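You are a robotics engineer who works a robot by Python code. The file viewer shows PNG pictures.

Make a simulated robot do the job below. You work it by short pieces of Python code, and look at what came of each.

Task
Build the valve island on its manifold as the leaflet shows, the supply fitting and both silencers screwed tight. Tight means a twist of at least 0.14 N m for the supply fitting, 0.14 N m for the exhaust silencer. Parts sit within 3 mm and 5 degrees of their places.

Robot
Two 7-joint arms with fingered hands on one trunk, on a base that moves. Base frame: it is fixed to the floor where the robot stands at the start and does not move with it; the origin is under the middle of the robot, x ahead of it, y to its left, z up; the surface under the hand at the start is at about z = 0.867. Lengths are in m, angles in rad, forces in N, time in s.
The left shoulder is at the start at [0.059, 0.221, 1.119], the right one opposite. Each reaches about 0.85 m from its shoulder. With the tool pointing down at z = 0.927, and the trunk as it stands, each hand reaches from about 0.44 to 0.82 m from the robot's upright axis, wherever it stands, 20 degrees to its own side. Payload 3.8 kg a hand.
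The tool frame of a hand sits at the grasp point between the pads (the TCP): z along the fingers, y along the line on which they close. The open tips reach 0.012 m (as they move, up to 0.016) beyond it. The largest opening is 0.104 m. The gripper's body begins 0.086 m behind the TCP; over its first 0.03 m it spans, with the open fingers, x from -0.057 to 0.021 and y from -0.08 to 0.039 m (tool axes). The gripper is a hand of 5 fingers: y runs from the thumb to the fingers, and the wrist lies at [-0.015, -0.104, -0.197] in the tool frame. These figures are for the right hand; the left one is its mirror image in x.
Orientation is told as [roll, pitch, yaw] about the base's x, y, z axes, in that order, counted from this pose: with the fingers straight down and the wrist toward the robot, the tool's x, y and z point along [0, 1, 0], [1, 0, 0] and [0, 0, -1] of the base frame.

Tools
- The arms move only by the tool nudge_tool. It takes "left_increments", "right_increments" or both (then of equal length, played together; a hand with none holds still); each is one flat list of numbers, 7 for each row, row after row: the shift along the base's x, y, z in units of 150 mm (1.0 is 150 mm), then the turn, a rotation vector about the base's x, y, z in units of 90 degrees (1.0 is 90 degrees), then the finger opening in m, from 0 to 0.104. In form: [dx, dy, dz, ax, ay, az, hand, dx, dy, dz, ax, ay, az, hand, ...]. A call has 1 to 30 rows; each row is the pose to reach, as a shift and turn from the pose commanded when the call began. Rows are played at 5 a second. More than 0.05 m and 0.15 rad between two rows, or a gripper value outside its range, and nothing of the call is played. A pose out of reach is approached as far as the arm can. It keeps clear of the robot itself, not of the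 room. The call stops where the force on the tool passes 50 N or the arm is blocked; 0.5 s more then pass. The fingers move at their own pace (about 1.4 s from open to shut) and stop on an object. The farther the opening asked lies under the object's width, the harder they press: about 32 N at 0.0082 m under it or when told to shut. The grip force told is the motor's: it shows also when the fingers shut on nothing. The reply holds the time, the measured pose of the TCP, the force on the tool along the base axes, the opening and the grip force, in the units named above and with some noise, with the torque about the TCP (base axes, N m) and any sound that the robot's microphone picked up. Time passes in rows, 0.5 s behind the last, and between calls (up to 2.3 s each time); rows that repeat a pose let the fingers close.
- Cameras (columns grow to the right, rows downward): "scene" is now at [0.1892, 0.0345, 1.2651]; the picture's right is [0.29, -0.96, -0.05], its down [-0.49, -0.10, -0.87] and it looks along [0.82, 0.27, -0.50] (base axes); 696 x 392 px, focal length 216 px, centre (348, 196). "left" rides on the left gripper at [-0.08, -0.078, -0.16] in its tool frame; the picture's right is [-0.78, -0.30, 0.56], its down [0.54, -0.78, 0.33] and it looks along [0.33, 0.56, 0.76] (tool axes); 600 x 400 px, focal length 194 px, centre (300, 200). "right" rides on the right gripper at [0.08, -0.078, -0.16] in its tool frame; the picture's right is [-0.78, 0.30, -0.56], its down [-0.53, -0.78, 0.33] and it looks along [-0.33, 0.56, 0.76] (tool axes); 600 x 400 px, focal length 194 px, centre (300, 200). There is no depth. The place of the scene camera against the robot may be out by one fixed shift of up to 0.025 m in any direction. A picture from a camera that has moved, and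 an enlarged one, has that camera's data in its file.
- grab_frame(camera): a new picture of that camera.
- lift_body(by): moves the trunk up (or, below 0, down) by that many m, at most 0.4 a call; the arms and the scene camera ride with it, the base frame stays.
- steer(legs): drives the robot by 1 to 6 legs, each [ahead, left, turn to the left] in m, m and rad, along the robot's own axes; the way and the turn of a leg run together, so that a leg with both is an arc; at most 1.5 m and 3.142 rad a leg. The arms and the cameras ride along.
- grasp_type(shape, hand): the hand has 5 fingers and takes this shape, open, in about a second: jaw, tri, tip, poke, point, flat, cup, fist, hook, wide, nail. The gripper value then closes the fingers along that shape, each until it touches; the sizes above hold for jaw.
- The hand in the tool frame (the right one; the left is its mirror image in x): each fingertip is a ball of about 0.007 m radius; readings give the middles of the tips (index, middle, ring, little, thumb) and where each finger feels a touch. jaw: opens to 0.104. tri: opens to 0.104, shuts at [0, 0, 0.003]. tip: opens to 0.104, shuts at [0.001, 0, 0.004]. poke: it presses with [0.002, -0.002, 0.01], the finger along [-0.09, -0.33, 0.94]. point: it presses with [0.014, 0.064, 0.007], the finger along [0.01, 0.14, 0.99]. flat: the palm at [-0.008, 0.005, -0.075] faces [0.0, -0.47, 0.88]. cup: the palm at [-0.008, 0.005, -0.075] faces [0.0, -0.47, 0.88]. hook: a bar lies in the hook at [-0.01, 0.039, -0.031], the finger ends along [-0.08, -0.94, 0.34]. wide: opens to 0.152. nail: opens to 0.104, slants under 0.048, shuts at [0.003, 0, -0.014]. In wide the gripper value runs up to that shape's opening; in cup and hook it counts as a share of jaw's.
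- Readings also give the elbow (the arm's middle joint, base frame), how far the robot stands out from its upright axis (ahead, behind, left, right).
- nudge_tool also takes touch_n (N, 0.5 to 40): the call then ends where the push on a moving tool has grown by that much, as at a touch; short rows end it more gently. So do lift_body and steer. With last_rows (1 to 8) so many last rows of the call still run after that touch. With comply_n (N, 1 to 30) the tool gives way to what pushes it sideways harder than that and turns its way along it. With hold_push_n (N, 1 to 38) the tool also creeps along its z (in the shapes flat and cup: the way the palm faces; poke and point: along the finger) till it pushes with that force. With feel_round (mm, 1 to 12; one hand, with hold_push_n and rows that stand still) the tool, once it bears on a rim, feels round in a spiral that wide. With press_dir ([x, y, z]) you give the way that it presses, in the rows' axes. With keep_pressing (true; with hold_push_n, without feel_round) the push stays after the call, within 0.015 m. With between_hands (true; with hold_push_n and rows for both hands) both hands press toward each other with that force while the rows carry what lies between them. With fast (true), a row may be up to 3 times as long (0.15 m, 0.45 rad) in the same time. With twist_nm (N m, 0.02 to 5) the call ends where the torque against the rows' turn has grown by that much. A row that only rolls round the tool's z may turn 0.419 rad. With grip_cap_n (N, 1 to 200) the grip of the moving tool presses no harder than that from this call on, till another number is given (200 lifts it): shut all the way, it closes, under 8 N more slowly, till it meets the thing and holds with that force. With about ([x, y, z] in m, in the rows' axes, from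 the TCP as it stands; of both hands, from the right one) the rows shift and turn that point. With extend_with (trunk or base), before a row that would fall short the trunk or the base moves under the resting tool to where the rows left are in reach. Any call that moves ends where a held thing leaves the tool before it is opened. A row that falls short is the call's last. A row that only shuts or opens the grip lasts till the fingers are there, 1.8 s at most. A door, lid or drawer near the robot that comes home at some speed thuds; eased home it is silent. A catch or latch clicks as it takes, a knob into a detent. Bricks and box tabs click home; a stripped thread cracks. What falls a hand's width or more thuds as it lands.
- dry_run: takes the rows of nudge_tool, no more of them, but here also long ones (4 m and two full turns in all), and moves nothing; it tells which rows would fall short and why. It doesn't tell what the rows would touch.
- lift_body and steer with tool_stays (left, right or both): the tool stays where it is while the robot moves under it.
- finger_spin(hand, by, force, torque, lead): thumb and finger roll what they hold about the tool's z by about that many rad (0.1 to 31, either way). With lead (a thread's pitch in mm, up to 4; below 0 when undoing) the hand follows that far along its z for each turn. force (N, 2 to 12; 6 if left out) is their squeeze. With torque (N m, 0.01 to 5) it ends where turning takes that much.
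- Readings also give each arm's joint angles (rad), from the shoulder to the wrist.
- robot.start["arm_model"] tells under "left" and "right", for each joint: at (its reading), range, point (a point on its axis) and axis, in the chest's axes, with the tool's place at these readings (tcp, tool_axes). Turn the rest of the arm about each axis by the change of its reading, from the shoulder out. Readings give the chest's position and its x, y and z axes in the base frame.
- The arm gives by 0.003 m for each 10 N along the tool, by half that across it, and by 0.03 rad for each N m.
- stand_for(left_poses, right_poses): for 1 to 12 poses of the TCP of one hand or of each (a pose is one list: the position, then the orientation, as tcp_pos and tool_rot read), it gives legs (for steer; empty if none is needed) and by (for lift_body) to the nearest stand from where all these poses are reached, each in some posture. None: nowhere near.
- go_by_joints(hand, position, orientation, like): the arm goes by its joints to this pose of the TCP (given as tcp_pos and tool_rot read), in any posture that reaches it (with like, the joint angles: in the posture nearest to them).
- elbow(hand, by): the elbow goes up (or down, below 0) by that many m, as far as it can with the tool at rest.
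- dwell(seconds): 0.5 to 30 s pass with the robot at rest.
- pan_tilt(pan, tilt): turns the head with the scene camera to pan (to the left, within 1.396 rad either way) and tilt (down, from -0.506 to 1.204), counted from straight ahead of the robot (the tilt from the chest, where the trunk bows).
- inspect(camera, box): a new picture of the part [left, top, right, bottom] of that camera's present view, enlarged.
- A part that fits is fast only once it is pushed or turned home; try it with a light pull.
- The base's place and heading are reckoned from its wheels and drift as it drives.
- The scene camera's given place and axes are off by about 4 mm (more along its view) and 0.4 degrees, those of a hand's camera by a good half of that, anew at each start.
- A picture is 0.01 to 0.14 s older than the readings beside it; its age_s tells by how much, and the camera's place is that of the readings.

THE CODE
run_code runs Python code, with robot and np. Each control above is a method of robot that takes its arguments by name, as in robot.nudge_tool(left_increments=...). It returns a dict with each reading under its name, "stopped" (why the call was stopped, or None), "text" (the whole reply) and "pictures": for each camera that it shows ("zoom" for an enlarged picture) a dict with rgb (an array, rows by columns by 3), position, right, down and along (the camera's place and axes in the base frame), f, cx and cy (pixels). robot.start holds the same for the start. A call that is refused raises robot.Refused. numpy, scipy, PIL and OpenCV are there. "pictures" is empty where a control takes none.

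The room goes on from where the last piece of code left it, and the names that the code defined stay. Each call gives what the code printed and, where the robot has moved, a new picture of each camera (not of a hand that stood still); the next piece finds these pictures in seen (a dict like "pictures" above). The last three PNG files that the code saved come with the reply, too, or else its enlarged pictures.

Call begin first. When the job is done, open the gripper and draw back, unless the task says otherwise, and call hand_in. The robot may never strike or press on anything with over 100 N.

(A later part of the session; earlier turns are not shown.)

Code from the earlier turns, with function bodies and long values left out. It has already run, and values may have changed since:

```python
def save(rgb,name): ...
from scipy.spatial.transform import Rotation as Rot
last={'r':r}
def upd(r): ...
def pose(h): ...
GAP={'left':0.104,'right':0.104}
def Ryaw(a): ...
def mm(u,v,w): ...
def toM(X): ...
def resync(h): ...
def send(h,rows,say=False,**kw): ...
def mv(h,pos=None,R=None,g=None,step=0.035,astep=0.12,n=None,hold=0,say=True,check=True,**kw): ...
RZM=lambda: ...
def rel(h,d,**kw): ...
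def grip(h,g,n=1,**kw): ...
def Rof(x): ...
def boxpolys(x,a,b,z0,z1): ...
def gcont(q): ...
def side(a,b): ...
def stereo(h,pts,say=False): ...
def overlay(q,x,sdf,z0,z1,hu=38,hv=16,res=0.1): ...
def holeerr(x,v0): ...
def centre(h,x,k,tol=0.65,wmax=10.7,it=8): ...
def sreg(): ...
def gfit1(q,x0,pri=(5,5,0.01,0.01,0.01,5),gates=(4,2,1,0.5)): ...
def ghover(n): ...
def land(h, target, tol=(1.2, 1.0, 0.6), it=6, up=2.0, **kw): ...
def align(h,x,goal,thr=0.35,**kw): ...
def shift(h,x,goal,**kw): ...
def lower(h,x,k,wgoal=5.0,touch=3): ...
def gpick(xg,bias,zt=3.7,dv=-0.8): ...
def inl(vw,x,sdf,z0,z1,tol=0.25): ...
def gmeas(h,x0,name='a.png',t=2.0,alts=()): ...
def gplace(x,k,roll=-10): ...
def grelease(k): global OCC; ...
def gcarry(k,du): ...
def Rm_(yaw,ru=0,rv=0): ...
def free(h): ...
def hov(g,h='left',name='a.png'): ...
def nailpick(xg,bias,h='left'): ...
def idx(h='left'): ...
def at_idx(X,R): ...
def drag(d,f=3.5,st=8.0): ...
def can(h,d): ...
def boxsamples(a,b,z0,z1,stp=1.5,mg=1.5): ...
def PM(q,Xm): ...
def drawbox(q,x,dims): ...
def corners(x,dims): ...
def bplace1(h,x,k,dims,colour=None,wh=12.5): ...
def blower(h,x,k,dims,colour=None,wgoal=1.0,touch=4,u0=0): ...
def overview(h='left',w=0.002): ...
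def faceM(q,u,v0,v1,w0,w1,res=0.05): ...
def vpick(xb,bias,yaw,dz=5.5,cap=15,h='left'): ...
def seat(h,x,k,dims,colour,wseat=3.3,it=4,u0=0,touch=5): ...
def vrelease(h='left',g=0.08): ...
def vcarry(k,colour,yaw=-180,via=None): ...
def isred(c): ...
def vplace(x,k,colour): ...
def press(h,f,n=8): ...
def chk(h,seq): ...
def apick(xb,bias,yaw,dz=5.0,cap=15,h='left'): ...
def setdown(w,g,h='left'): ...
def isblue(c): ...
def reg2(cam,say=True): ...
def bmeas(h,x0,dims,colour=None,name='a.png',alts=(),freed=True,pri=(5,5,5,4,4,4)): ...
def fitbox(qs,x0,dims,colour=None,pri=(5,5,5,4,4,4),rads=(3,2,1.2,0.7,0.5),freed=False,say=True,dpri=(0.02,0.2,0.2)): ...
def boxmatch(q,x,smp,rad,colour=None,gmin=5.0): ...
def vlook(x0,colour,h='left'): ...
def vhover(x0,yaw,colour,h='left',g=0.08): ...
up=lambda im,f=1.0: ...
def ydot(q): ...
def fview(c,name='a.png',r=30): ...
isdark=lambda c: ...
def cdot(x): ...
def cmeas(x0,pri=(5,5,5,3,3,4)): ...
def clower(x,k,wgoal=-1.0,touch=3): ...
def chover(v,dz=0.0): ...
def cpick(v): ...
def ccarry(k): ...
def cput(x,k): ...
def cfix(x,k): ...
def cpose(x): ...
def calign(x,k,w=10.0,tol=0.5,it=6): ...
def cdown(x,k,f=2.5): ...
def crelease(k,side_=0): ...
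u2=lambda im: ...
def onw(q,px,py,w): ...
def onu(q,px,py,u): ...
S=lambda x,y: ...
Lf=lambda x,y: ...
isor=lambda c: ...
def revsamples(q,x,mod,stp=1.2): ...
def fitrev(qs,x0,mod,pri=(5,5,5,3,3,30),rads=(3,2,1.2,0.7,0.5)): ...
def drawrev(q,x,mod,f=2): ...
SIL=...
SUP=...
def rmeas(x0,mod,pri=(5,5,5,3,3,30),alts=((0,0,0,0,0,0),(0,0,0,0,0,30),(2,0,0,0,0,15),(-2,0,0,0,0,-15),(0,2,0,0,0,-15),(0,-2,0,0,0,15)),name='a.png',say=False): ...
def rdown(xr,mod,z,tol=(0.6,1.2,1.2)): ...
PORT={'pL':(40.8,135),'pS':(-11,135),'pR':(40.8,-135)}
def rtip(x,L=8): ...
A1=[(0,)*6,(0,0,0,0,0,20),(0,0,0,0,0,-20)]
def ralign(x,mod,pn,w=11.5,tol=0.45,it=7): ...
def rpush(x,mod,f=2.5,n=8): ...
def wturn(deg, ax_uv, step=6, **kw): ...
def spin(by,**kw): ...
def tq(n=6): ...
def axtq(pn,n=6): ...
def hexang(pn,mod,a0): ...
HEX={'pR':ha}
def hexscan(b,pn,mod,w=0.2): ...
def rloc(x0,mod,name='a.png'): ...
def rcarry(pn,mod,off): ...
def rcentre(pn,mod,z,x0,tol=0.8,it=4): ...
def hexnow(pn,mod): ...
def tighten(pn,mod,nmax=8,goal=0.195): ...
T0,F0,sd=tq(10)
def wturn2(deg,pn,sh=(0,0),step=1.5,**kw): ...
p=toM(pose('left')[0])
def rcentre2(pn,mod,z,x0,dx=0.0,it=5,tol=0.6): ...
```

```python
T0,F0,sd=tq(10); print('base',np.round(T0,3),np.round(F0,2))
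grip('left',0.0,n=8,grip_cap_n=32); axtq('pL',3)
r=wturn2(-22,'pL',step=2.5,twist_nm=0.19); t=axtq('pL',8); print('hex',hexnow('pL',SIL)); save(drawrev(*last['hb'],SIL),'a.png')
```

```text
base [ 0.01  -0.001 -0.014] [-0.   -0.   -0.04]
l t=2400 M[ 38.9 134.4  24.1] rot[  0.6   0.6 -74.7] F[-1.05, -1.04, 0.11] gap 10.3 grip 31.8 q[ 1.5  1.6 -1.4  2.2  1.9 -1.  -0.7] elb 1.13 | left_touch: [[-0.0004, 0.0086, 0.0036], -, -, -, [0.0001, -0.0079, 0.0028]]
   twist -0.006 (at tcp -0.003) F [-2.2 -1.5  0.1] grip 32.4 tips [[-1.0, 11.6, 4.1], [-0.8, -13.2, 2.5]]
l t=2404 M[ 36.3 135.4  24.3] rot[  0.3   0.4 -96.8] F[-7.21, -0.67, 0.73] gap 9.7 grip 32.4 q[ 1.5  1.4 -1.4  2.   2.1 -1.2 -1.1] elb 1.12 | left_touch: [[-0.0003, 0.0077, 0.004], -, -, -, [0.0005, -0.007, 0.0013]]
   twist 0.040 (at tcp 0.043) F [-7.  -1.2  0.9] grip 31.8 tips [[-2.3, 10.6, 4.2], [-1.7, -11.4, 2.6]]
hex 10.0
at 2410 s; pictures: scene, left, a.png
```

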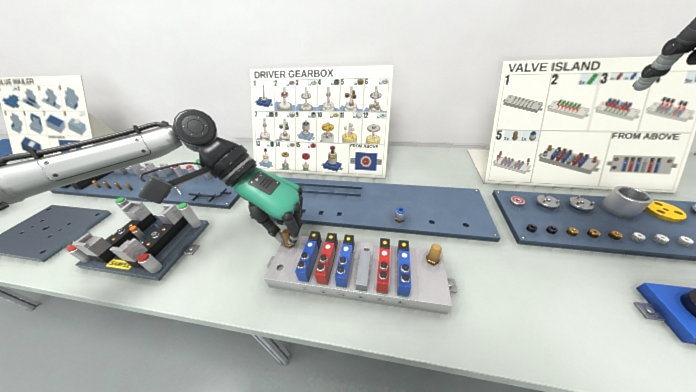

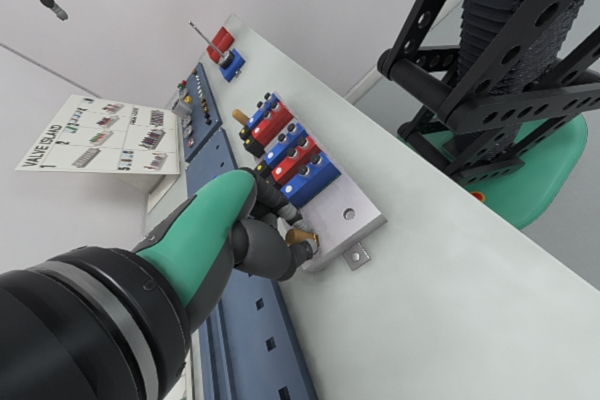

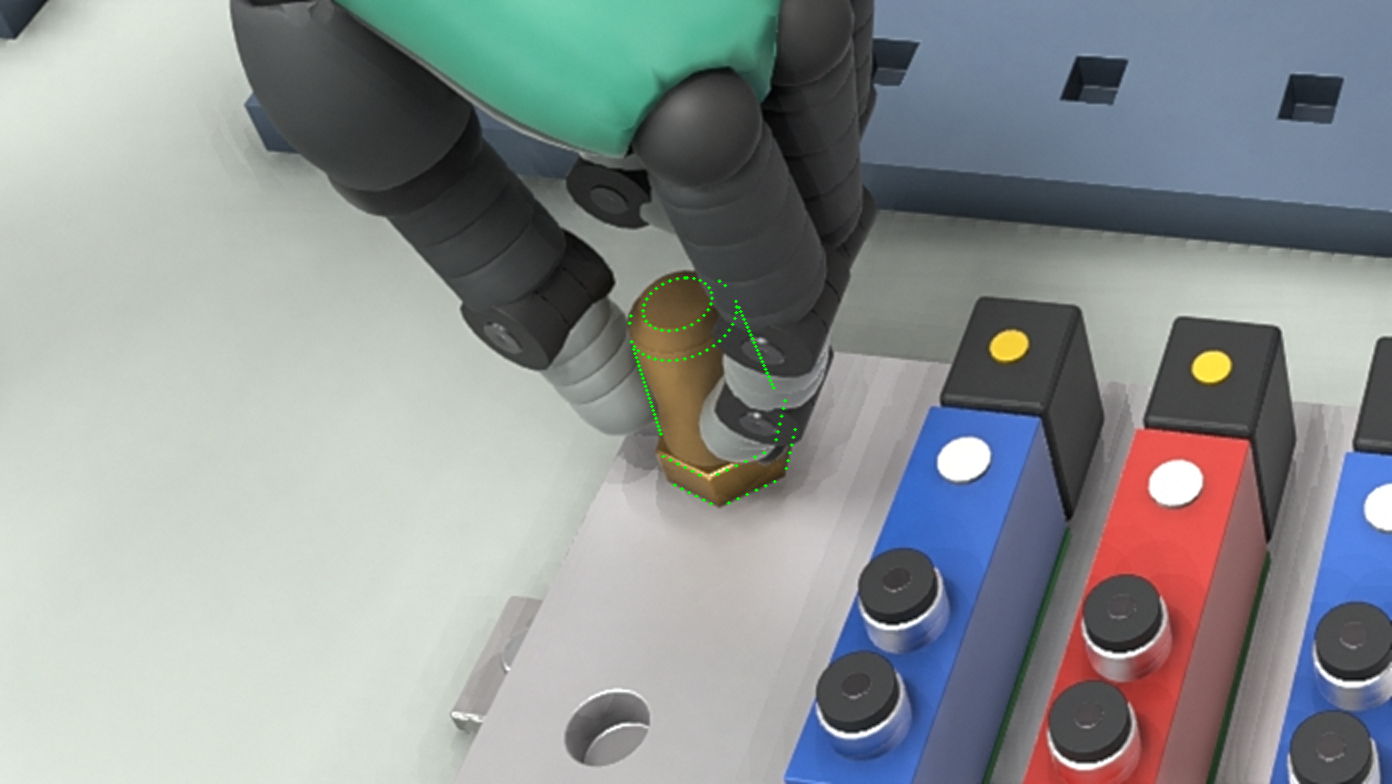

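```python
grip('left',0.034,n=3); resync('left'); assert free('left')
mv('left',mm(40.3,135.3,29),step=0.003,touch_n=4,say=False); mv('left',mm(40.3,135.3,75),R=Ryaw(-80),step=0.01,say=False)
upd(robot.grasp_type(shape='tri',hand='left')); resync('left')
grip('left',0.032,n=3,grip_cap_n=25); print(np.round(np.array(last['r']['left_fingertips'])*1000,1))
grip('left',0.014,n=3); print(np.round(np.array(last['r']['left_fingertips'])*1000,1))
grip('left',0.032,n=3)
```

```text
l t=2415 M[ 34.6 135.2  22.7] rot[  0.3   0.3 -97. ] F[-0.41, 0.06, 0.28] gap 35.2 grip 0.1 q[ 1.5  1.4 -1.4  2.   2.1 -1.2 -1.1] elb 1.12
l t=2421 M[ 43.7 136.3  77.9] rot[  0.4   0.2 -79.9] F[0.0, 0.06, -0.07] gap 31.6 grip 0.0 q[ 1.6  1.5 -1.3  2.1  2.  -1.2 -0.7] elb 1.13
[[ -7.4  21.9   3.4]
 [  9.4  22.5   3.6]
 [ 23.9  -7.3 -54.8]
 [ 36.   -8.2 -62. ]
 [  0.1 -23.2   3.1]]
l t=2422 M[ 43.7 136.3  77.9] rot[  0.4   0.2 -79.9] F[-0.19, -0.13, -0.04] gap 13.4 grip 0.3 q[ 1.6  1.5 -1.3  2.1  2.  -1.2 -0.7] elb 1.13
[[ -8.   14.6   3.7]
 [  8.6  13.9   4.1]
 [ 23.9  -7.3 -54.8]
 [ 36.   -8.2 -62. ]
 [  0.1 -15.3   2.3]]
l t=2424 M[ 43.7 136.3  77.9] rot[  0.4   0.2 -79.9] F[-0.32, -0.06, -0.2] gap 31.3 grip 0.0 q[ 1.6  1.5 -1.3  2.1  2.  -1.2 -0.7] elb 1.13
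at 2424 s; pictures: scene, left
```

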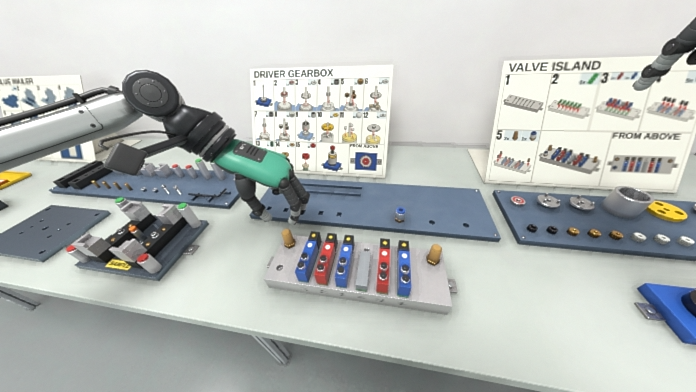

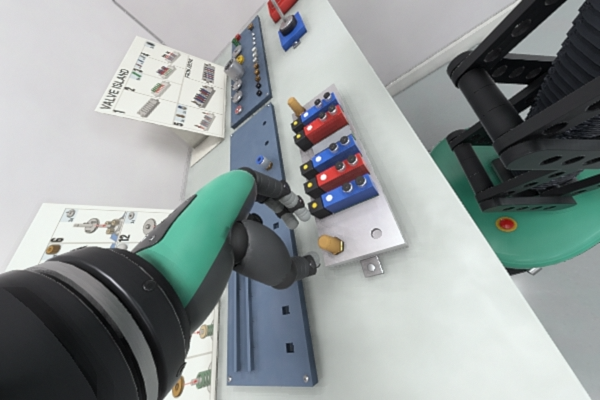

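```python
GAP['left']=0.028
mv('left',mm(40,136.3,45),step=0.008,say=False); mv('left',mm(40,136.3,27),step=0.004,touch_n=3,hold=1)
xr=rmeas([*PORT['pL'],0.3,0,0,10],SIL,alts=A1[:1],pri=(2,2,3,1,1,20))
def rcentre3(pn,mod,z,x0,it=4):
    x=x0
    for i in range(it):
        tp=last['tp']; cur=tp[0]+tp[1]@np.array([0.0,0.0015,0.0034]); e=mm(*PORT[pn],z)-cur; el=tp[1].T@e*1000
        print('   err tool',np.round(el,2))
        if abs(el[0])<0.9 and abs(el[1])<1.3 and abs(el[2])<2: break
        tgt=pose('left')[0]+e; mv('left',tgt,step=0.004,touch_n=3,say=False); land('left',tgt,tol=(0.6,0.8,1.5),touch_n=3,it=4)
        x=rmeas(np.r_[PORT[pn],x0[2],0,0,x0[5]],mod,alts=A1[:1],pri=(2,2,3,1,1,20))
    last['bias']=last['tp'][0]-pose('left')[0]; return x
xr=rcentre3('pL',SIL,23,np.r_[PORT['pL'],0.5,0,0,10])
T0,F0,sd=tq(10); print('base',np.round(T0,3),np.round(F0,2))
grip('left',0.0,n=8,grip_cap_n=28); axtq('pL',4); print(np.round(np.array(last['r']['left_fingertips'])*1000,1).tolist())
```

```text
l t=2429 M[ 40.  136.1  25.8] rot[  0.4   0.2 -79.9] F[-0.1, 0.0, 0.5] gap 27.7 grip 0.1 q[ 1.5  1.5 -1.3  2.1  2.  -1.1 -0.8] elb 1.12
   part [ 40.07 135.02   1.72   0.46   1.3   10.22] inl 139 | true tcp [ 41.2 135.   25.2] read [ 39.9 136.2  25.9] tips [[36.0, 111.3, 21.0], [37.3, 156.6, 22.2]]
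   err tool [-0.35 -1.59 -1.19]
   land 3 [-0.7  0.1  0. ]
   part [ 40.02 134.95   1.7    0.33   1.38  10.08] inl 139 | true tcp [ 39.2 138.7  25.6] read [ 38.6 137.7  27. ] tips [[33.9, 115.1, 21.4], [35.3, 160.4, 22.6]]
   err tool [ 0.97  2.47 -0.77]
   land 2 [-0.5 -0.7 -0.4]
   part [ 40.06 134.99   1.67   0.42   1.35  10.7 ] inl 144 | true tcp [ 40.3 134.1  25.3] read [ 39.4 135.   27.3] tips [[35.0, 110.5, 21.0], [36.5, 155.8, 22.2]]
   err tool [ 0.65 -2.27 -1.13]
   land 0 [ 0.4 -0.6  0.2]
   part [ 39.99 135.     1.82   0.45   1.3    9.77] inl 138 | true tcp [ 41.6 136.2  27.1] read [ 40.  136.6  28.6] tips [[36.4, 112.6, 22.8], [37.8, 157.9, 24.0]]
   err tool [-1.01 -0.41  0.65]
   land 3 [0.4 0.7 1.7]
   part [ 40.   135.     1.69   0.44   1.39  10.02] inl 138 | true tcp [ 40.4 137.5  27.4] read [ 39.3 137.4  29.6] tips [[35.2, 113.8, 23.2], [36.6, 159.2, 24.4]]
base [-0.003  0.003 -0.005] [0.08 0.08 0.01]
l t=2472 M[ 36.4 137.6  27.6] rot[  0.2   0.2 -80.1] F[-0.69, -0.23, 0.06] gap 9.7 grip 27.7 q[ 1.4  1.5 -1.3  2.2  2.  -1.1 -0.8] elb 1.12 | left_touch: [[-0.0053, 0.0053, 0.0021], [0.0113, 0.0081, 0.0026], -, -, [0.0019, -0.0043, 0.0012]]
   twist 0.086 (at tcp 0.075) F [-2.8  5.5 -0.1] grip 28.1 tips [[-11.7, 8.5, 3.2], [-2.3, -6.9, 1.5]]
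[[-11.7, 8.5, 3.2], [12.4, 11.5, 3.2], [25.1, -4.7, -65.8], [37.0, -6.1, -70.8], [-2.3, -6.9, 1.5]]
at 2474 s; pictures: scene, left, a.png
```

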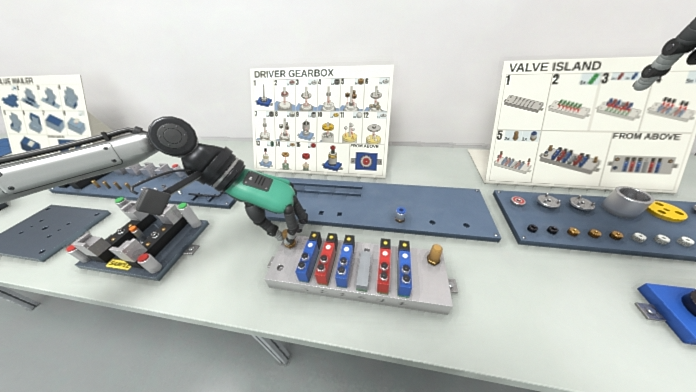

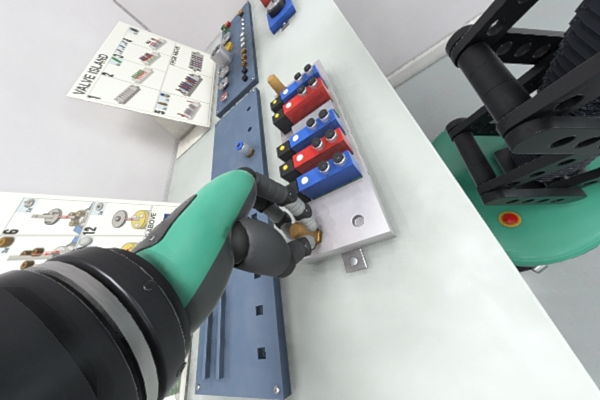

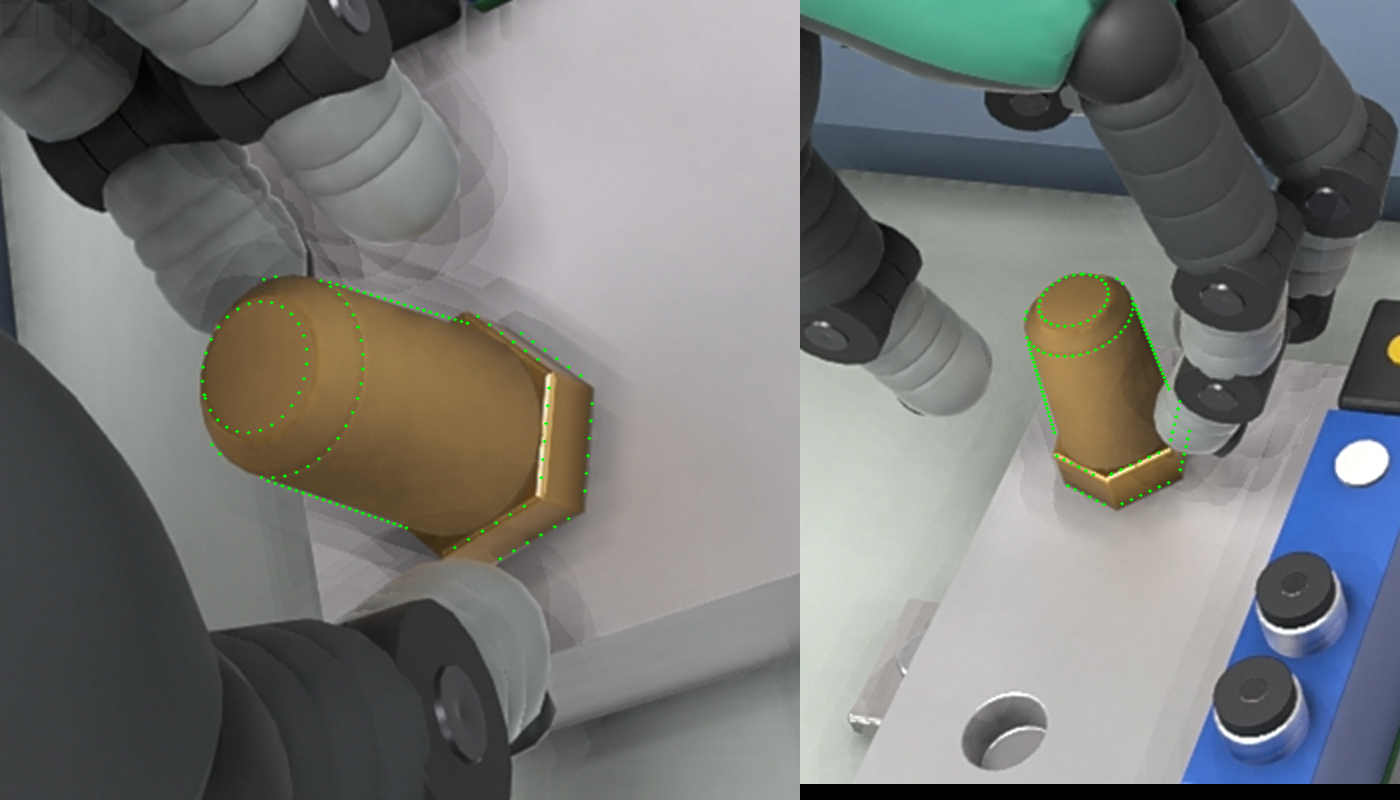

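```python
for i in range(5):
    r=wturn2(-4,'pL',step=2); t=axtq('pL',5)
    F=np.array(last['r']['left_mean force'])
    if t>0.2 or np.hypot(F[0],F[1])>10 or 'heard' in r['text']: break
print('hex',hexnow('pL',SIL)); save(drawrev(*last['hb'],SIL),'a.png')
```

```text
l t=2477 M[ 40.2 140.5  27.8] rot[  0.7   0.1 -83.2] F[-0.63, 7.16, 0.05] gap 8.0 grip 27.5 q[ 1.4  1.5 -1.3  2.1  2.  -1.1 -0.9] elb 1.12 | left_touch: [[-0.0088, 0.0082, 0.0028], [0.0083, 0.0092, 0.0076], -, -, [-0.0015, -0.002, 0.0015]]
   twist 0.119 (at tcp 0.107) F [-0.7  7.3 -0.1] grip 27.4 tips [[-12.0, 8.9, 3.2], [-2.3, -7.2, 1.3]]
l t=2480 M[ 41.  142.   26.7] rot[  0.5   0.2 -87.2] F[-0.97, 8.68, 2.09] gap 7.7 grip 27.6 q[ 1.4  1.5 -1.3  2.1  2.  -1.1 -0.9] elb 1.13 | left_touch: [[-0.0096, 0.0075, 0.0032], [0.0077, 0.0084, 0.0075], -, -, [-0.0016, -0.0029, 0.0014]]
   twist 0.102 (at tcp 0.093) F [-0.8  8.9  2.1] grip 27.5 tips [[-12.0, 8.9, 3.2], [-4.4, -6.7, 1.0]]
l t=2484 M[ 41.7 141.2  27.5] rot[  0.6   0.3 -91.3] F[-0.43, 9.31, 1.97] gap 7.6 grip 28.4 q[ 1.4  1.5 -1.3  2.1  2.1 -1.2 -1. ] elb 1.12 | left_touch: [[-0.0086, 0.0082, 0.0024], [0.0073, 0.0077, 0.0074], -, -, [-0.0026, -0.003, -0.0002]]
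   twist 0.101 (at tcp 0.085) F [-0.8  9.2  2.1] grip 27.6 tips [[-11.6, 10.1, 3.8], [-5.0, -6.9, 1.6]]
l t=2488 M[ 42.8 139.3  28.9] rot[  0.3   0.  -95.4] F[-0.63, 8.43, 0.38] gap 7.3 grip 27.9 q[ 1.4  1.4 -1.3  2.   2.1 -1.2 -1.1] elb 1.11 | left_touch: [[-0.0093, 0.0088, 0.003], [0.0079, 0.0075, 0.0074], -, -, [-0.003, -0.0023, 0.0012]]
   twist 0.116 (at tcp 0.089) F [-0.9  8.7  0.1] grip 28.4 tips [[-11.6, 10.1, 3.8], [-5.8, -6.4, 0.8]]
l t=2492 M[ 43.2 139.4  28.1] rot[  0.2   0.2 -99.4] F[1.69, 9.74, 0.2] gap 7.2 grip 28.4 q[ 1.4  1.4 -1.3  2.   2.1 -1.3 -1.1] elb 1.11 | left_touch: [[-0.0087, 0.0088, 0.0037], [0.0081, 0.006, 0.0058], -, -, [-0.004, -0.0037, 0.0013]]
   twist 0.092 (at tcp 0.071) F [ 1.1  9.1 -0.2] grip 28.6 tips [[-11.5, 11.2, 3.9], [-5.8, -6.4, 0.8]]
hex 12.0
at 2496 s; pictures: scene, left, a.png
```

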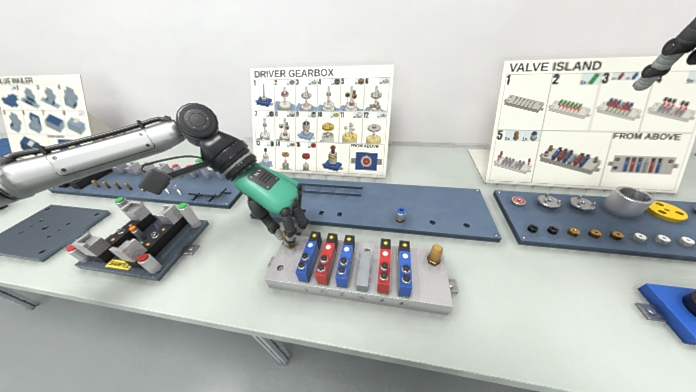

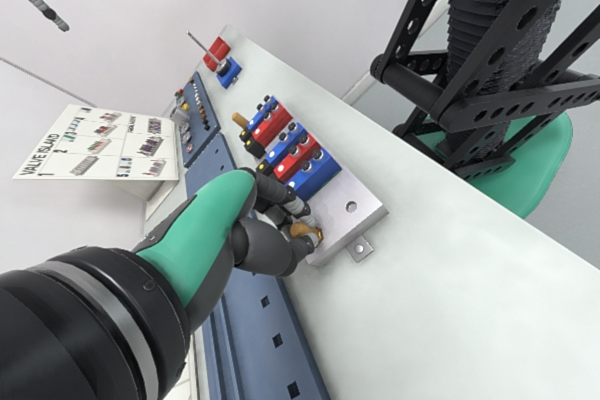

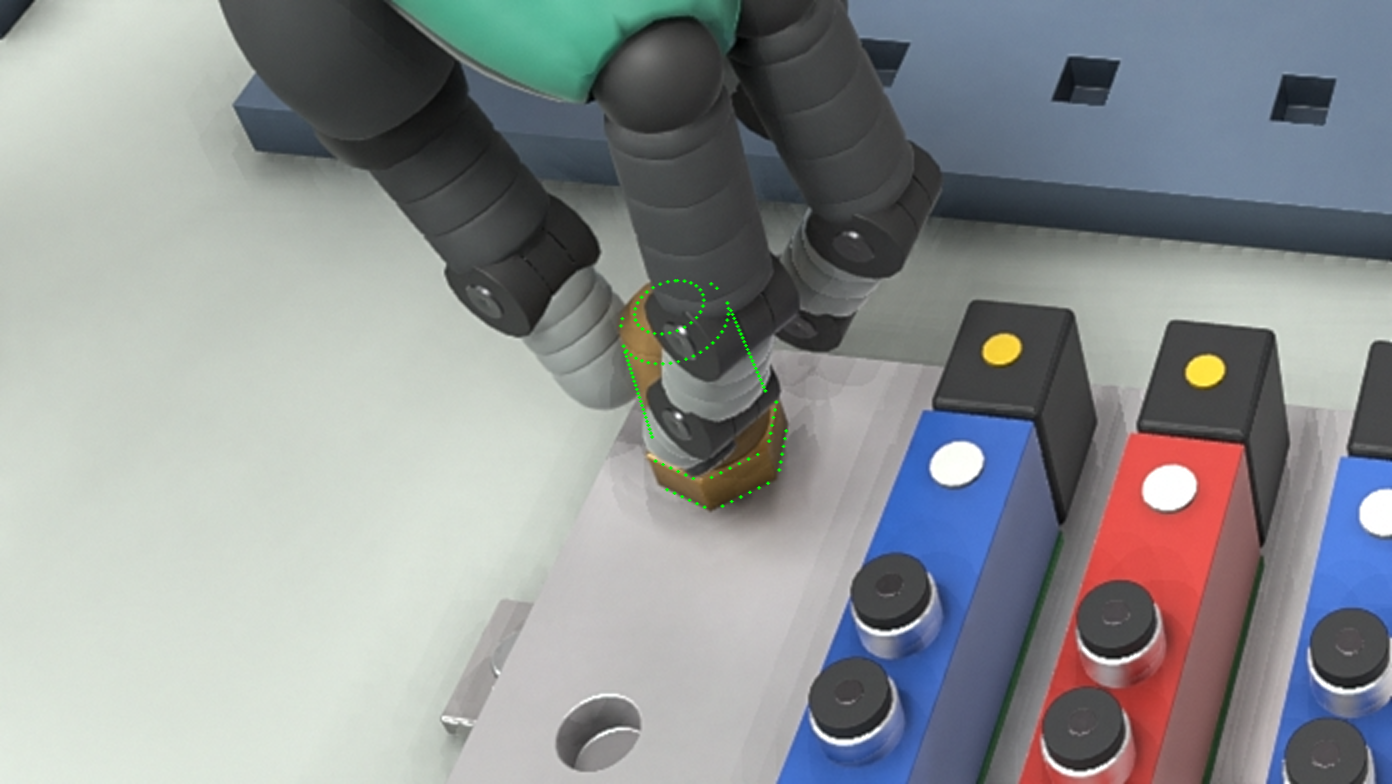

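```python
grip('left',0.03,n=3); resync('left'); print(free('left'))
mv('left',mm(40.3,136,31),step=0.003,touch_n=4,say=False); mv('left',mm(40.3,135.3,75),step=0.01,say=False)
upd(robot.grasp_type(shape='tip',hand='left')); resync('left')
grip('left',0.029,n=3,grip_cap_n=32)
mv('left',mm(40.8,135.3,50),R=Ryaw(-100),step=0.01,say=False); mv('left',mm(40.8,135.3,27),step=0.004,touch_n=3,hold=1)
xr=rmeas([*PORT['pL'],0.3,0,0,10],SIL,alts=A1[:1],pri=(2,2,3,1,1,20))
xr=rcentre2('pL',SIL,22,np.r_[PORT['pL'],0.5,0,0,10],dx=1.0,it=7,tol=0.45); print('hex',hexscan(last['ab'][1],'pL',SIL))
```

```text
l t=2501 M[ 43.  141.9  26.8] rot[  0.2   0.2 -99.6] F[0.15, -0.1, 0.4] gap 31.4 grip 0.2 q[ 1.4  1.4 -1.3  2.   2.1 -1.3 -1.1] elb 1.12
True
l t=2507 M[ 39.1 132.   75.2] rot[  0.2   0.2 -99.6] F[0.02, 0.12, 0.0] gap 28.6 grip 0.0 q[ 1.5  1.4 -1.2  2.   2.1 -1.4 -1. ] elb 1.12
l t=2510 M[ 39.3 136.6  26.3] rot[   0.2    0.1 -100.1] F[-0.3, 0.2, -0.6] gap 28.6 grip 0.0 q[ 1.4  1.4 -1.3  2.   2.1 -1.3 -1.1] elb 1.12
   part [ 40.8  134.8    1.62  -0.15   0.31  10.55] inl 133 | true tcp [ 39.8 136.   25.2] read [ 39.3 136.7  26.5] tips [[36.2, 114.5, 20.4], [44.5, 158.3, 22.1]]
   err tool [ 2.64  0.85 -0.22]
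   land 2 [-0.3  0.5 -0.6]
   part [ 40.88 134.83   1.65  -0.12   0.18  10.93] inl 141 | true tcp [ 41.5 135.9  24.8] read [ 41.4 136.6  25.9] tips [[37.9, 114.4, 20.0], [46.2, 158.2, 21.7]]
   err tool [ 0.94  1.04 -0.6 ]
   land 3 [ 0.5  0.3 -0.3]
   part [ 40.01 134.9    1.62   0.14   1.52  10.16] inl 137 | true tcp [ 43.4 133.1  24.8] read [ 42.8 135.8  25.9] tips [[39.8, 111.6, 20.1], [48.0, 155.4, 21.7]]
   err tool [-1.4  -1.37 -0.54]
   land 0 [-0.3  0.7  0.2]
   part [ 40.83 134.8    1.66  -0.13   0.25  10.76] inl 139 | true tcp [ 43.2 137.2  25.5] read [ 41.4 137.9  26.6] tips [[39.6, 115.7, 20.7], [47.9, 159.4, 22.4]]
   err tool [-0.5   2.6   0.07]
   land 0 [0.3 0.2 1. ]
   part [ 40.06 134.93   1.71   0.25   1.33  11.26] inl 135 | true tcp [ 42.3 133.9  25.5] read [ 40.8 135.6  27.7] tips [[38.7, 112.4, 20.7], [47.0, 156.2, 22.4]]
   err tool [-0.18 -0.77  0.13]
hex 9.0
at 2539 s; pictures: scene, left, a.png
```

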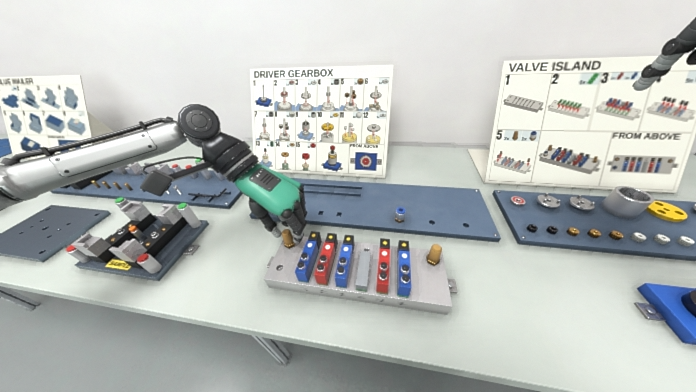

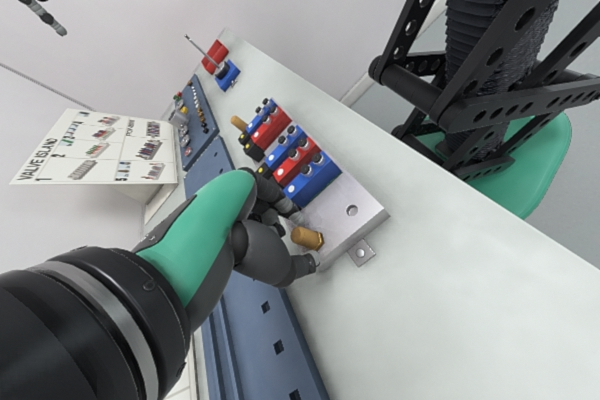

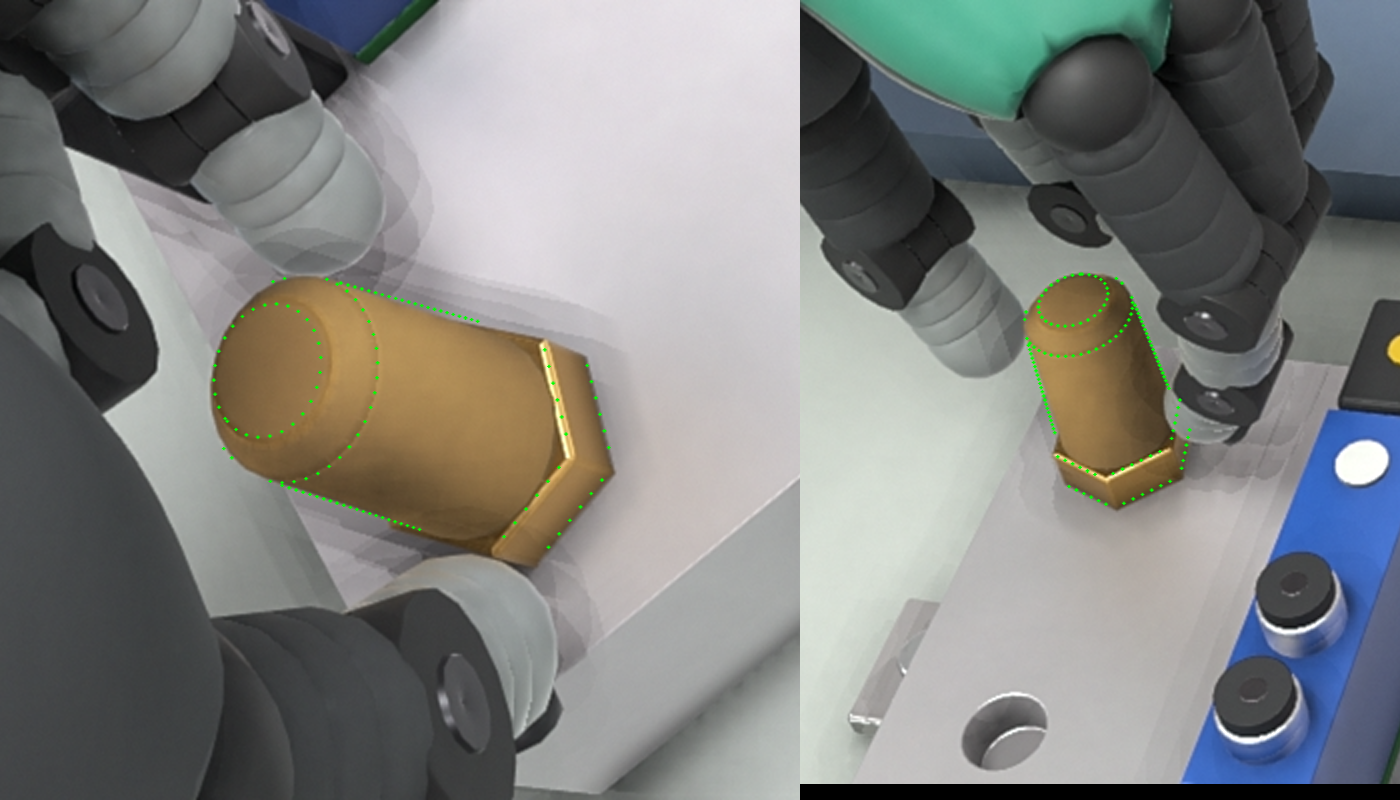

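```python
def tighten2(pn,nmax=8,goal=0.2,deg=3):
    t=axtq(pn,4)
    for i in range(nmax):
        fx=float((pose('left')[1].T@np.array(last['r']['left_mean force']))[0]); print('   fx %.1f'%fx)
        if t>goal or abs(fx)>9: break
        sh=(0,0)
        if abs(fx)>3.5: sh=tuple((RZM().T@pose('left')[1][:,0])[:2]*(-np.sign(fx))*1.2)
        r=wturn2(-deg,pn,sh=sh,step=deg/2); t=axtq(pn,6)
        if 'heard' in r['text']: break
    return t
T0,F0,sd=tq(12); print('base',np.round(T0,3),np.round(F0,2))
grip('left',0.0,n=8,grip_cap_n=32)
t=tighten2('pL',nmax=6); print('hex',hexnow('pL',SIL)); save(drawrev(*last['hb'],SIL),'a.png')
```

```text
base [-0.002  0.004 -0.   ] [ 0.09  0.03 -0.09]
l t=2550 M[ 41.2 136.3  27.3] rot[   0.1    0.1 -100.1] F[0.44, 0.92, -0.12] gap 11.1 grip 32.5 q[ 1.4  1.4 -1.2  2.   2.1 -1.3 -1.1] elb 1.11 | left_touch: [[-0.0009, 0.0102, 0.0037], -, -, -, [0.0001, -0.0071, 0.003]]
   twist 0.062 (at tcp 0.057) F [0.7 2.1 0.1] grip 31.5 tips [[-0.7, 13.8, 2.5], [1.0, -11.8, 2.7]]
   fx 0.7
l t=2553 M[ 41.3 136.3  27.2] rot[   0.4    0.2 -103. ] F[1.64, 1.58, 0.5] gap 11.2 grip 32.4 q[ 1.4  1.4 -1.2  2.   2.1 -1.3 -1.2] elb 1.11 | left_touch: [[-0.0011, 0.0104, 0.0044], -, -, -, [0.0005, -0.0073, 0.0019]]
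   twist 0.125 (at tcp 0.122) F [1.8 1.4 1.3] grip 32.3 tips [[-0.7, 13.8, 2.5], [-0.8, -11.4, 3.2]]
   fx 1.6
l t=2558 M[ 40.4 136.6  26.5] rot[  -0.2    0.1 -106. ] F[0.63, 3.86, 1.72] gap 11.2 grip 32.3 q[ 1.4  1.4 -1.2  2.   2.1 -1.3 -1.2] elb 1.11 | left_touch: [[0.0003, 0.0102, 0.0043], -, -, -, [-0.0003, -0.009, 0.0037]]
   twist 0.086 (at tcp 0.082) F [0.4 3.8 1.8] grip 32.0 tips [[-1.3, 12.8, 3.2], [-0.8, -11.4, 3.2]]
   fx 0.0
l t=2562 M[ 40.4 136.7  26.5] rot[   0.1   -0.2 -108.8] F[1.37, 3.09, 1.27] gap 11.1 grip 31.9 q[ 1.4  1.4 -1.2  1.9  2.1 -1.4 -1.2] elb 1.11 | left_touch: [[-0.0002, 0.011, 0.0041], -, -, -, [0.0006, -0.0075, 0.0025]]
   twist 0.126 (at tcp 0.123) F [1.1 3.3 1.5] grip 31.5 tips [[-1.3, 12.8, 3.2], [-0.8, -11.4, 3.2]]
   fx 0.8
l t=2566 M[ 40.  136.9  26.7] rot[   0.    -0.2 -111.9] F[1.56, 3.62, -0.07] gap 11.0 grip 32.0 q[ 1.4  1.3 -1.2  1.9  2.1 -1.4 -1.3] elb 1.10 | left_touch: [[-0.0003, 0.0097, 0.0037], -, -, -, [-0.0006, -0.008, 0.0038]]
   twist 0.175 (at tcp 0.173) F [0.9 3.1 0.1] grip 31.9 tips [[-1.3, 12.8, 3.2], [-0.8, -11.4, 3.2]]
   fx -0.1
l t=2570 M[ 39.  135.2  27.2] rot[  -0.2   -0.1 -114.7] F[-0.55, 5.03, 1.99] gap 11.6 grip 32.4 q[ 1.4  1.3 -1.2  1.9  2.1 -1.4 -1.3] elb 1.11 | left_touch: [[-0.0001, 0.0092, 0.0036], -, -, -, [0.0007, -0.0086, 0.0035]]
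   twist 0.214 (at tcp 0.215) F [-0.5  4.9  1.4] grip 31.5 tips [[-1.3, 12.8, 3.2], [-0.8, -11.4, 3.2]]
   fx -2.0
hex 11.0
at 2575 s; pictures: scene, left, a.png
```

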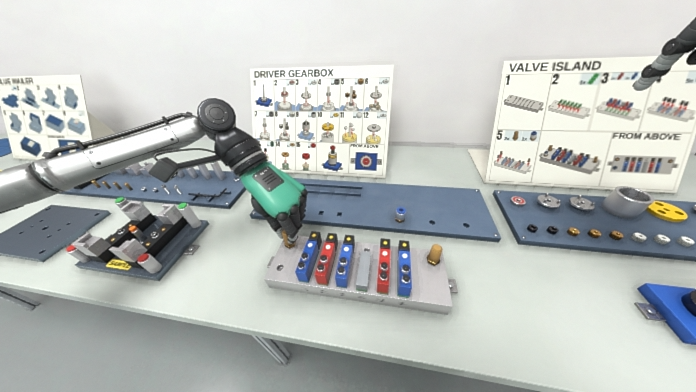

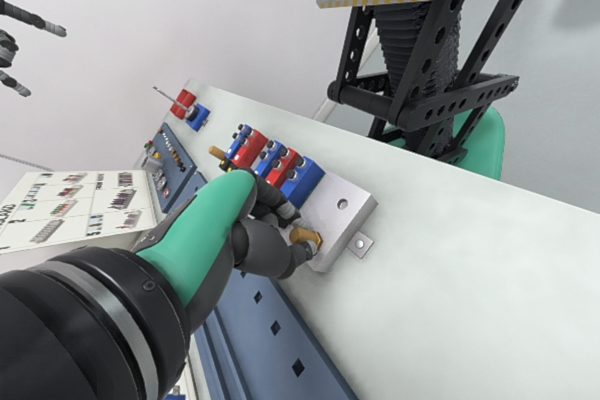

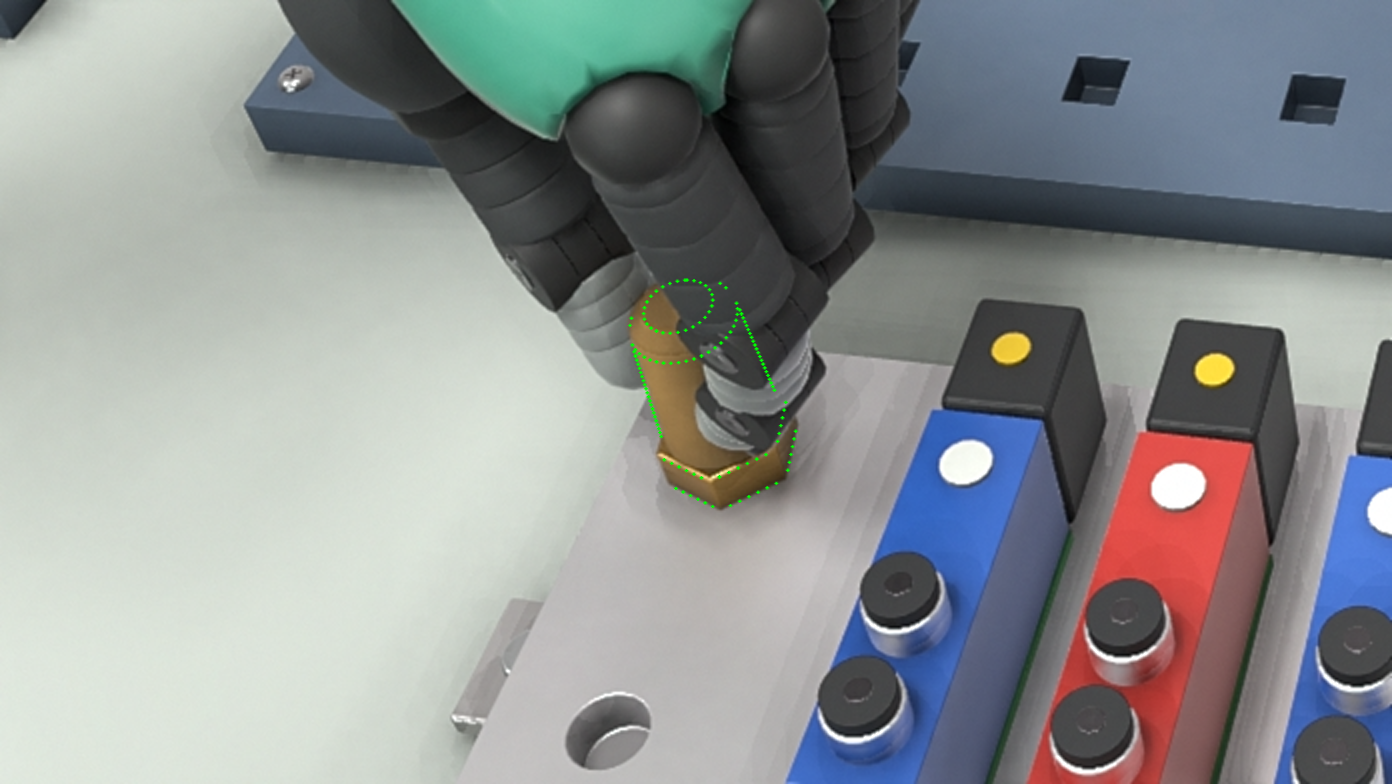

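```python
grip('left',0.032,n=3); resync('left'); assert free('left'); axtq('pL',6); HEX['pL']=hexnow('pL',SIL); print(HEX)
rel('left',(0,0,22),step=0.005,touch_n=4,say=False); rel('left',(0,0,30),step=0.012,say=False)
mv('left',mm(151.3,-80,70),R=Ryaw(-90),g=0.032,step=0.03,say=False); mv('left',mm(151.3,-80,24),step=0.01,hold=1)
xr=rmeas([151.3,-80,-17.6,0,0,2],SUP,pri=(3,3,0.5,0.3,0.3,10),alts=A1,say=True)
```

```text
l t=2579 M[ 39.9 134.9  26. ] rot[  -0.2   -0.1 -114.7] F[-0.19, 0.73, 0.21] gap 31.5 grip 0.0 q[ 1.4  1.3 -1.2  1.9  2.1 -1.4 -1.3] elb 1.10
   twist -0.000 (at tcp 0.000) F [-0.1 -0.1  0.1] grip 0.0 tips [[0.3, 22.4, 4.2], [0.1, -24.2, 2.7]]
{'pR': np.float64(6.0), 'pL': np.float64(9.0)}
l t=2592 M[149.4 -80.6  26.3] rot[  0.3   0.  -90.5] F[0.0, -0.9, 1.0] gap 31.5 grip 0.0 q[ 1.5  0.7 -1.3  1.5  1.8 -1.1 -0.7] elb 1.08
   reg left 510 inl 390 med 0.128 x [-0.75  0.18  0.33] [ 0.24  0.07 -0.19]
   reg scene 697 inl 571 med 0.11 x [-0.06 -1.23  0.14] [-0.21  0.    0.04]
   part [151.1  -80.23 -17.77  -0.22   0.13  16.73] inl 128 | true tcp [149.4 -81.8  26.4] read [149.3 -80.9  26.3] tips [[149.5, -104.2, 22.3], [149.8, -57.6, 23.6]]
at 2596 s; pictures: scene, left, a.png
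```

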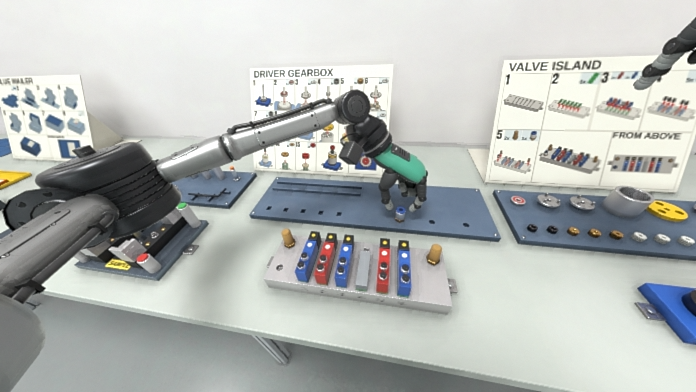

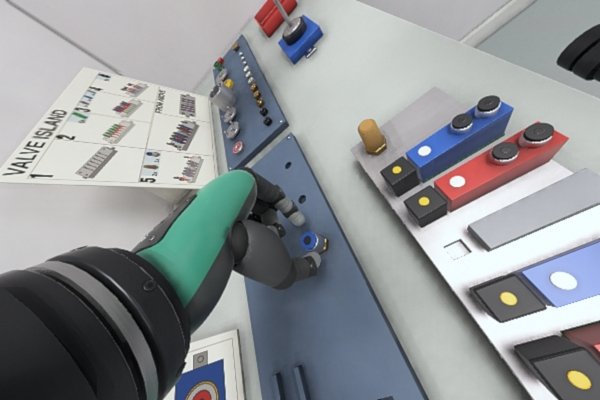

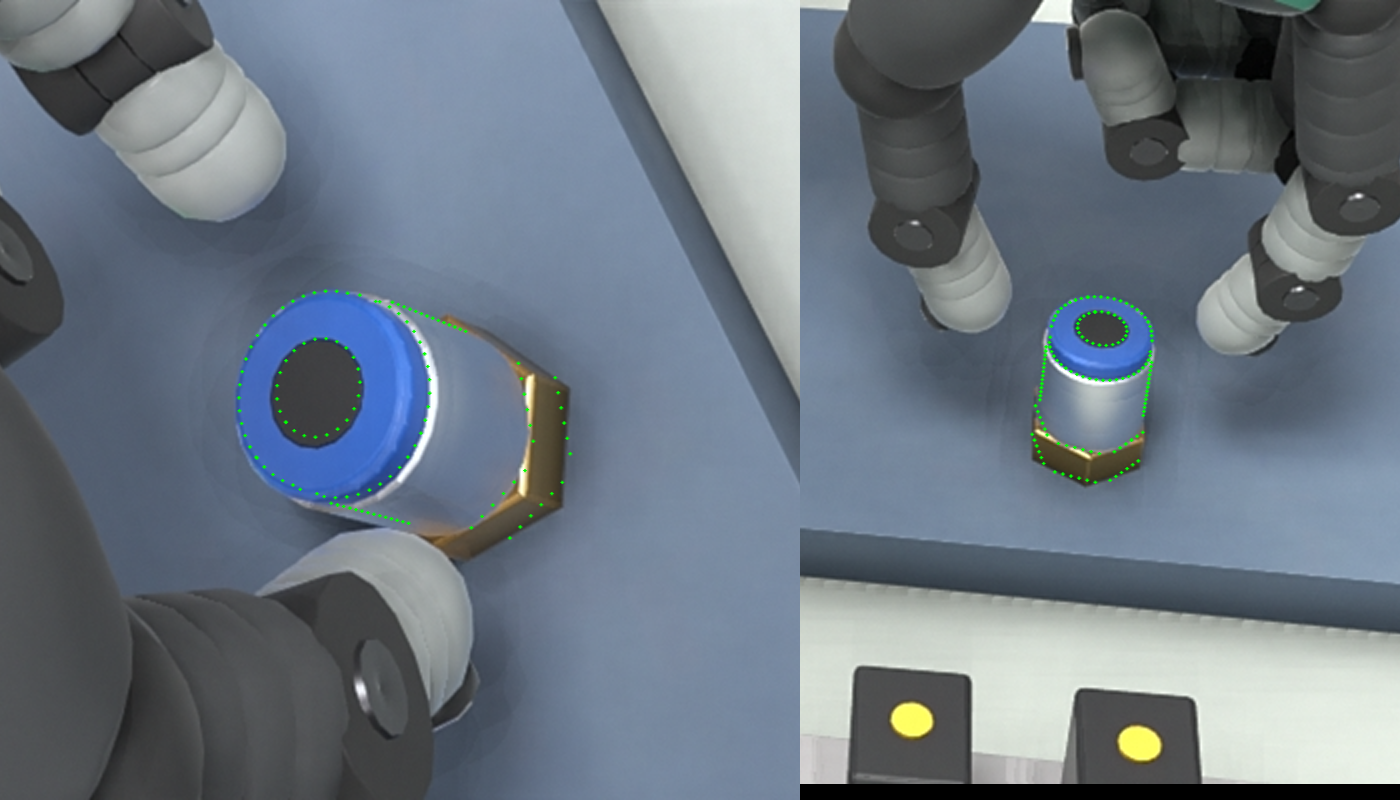

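```python
SUP=dict(segs=[((9.9,8),(9.9,25.5)),((9.1,26),(9.1,29.5))],rings=[(4.7,30.2,'all'),(8.9,29.8,'back'),(9.2,26,'front')],hex=(11.2,7.8),col=None,H=30)
xr[5]=0; rdown(xr,SUP,19.5)
xr=rmeas(xr,SUP,pri=(3,3,0.5,0.3,0.3,10),alts=A1[:1])
```

```text
land 0 [ 0.6  0.8 -0.1]
   part [152.18 -80.21 -19.18  -0.12   0.58  -0.73] inl 174 | true tcp [151.5 -79.7   5.2] read [151.9 -78.5   5.1] tips [[151.6, -102.1, 1.0], [151.8, -55.5, 2.6]]
at 2603 s; pictures: scene, left, a.png
```

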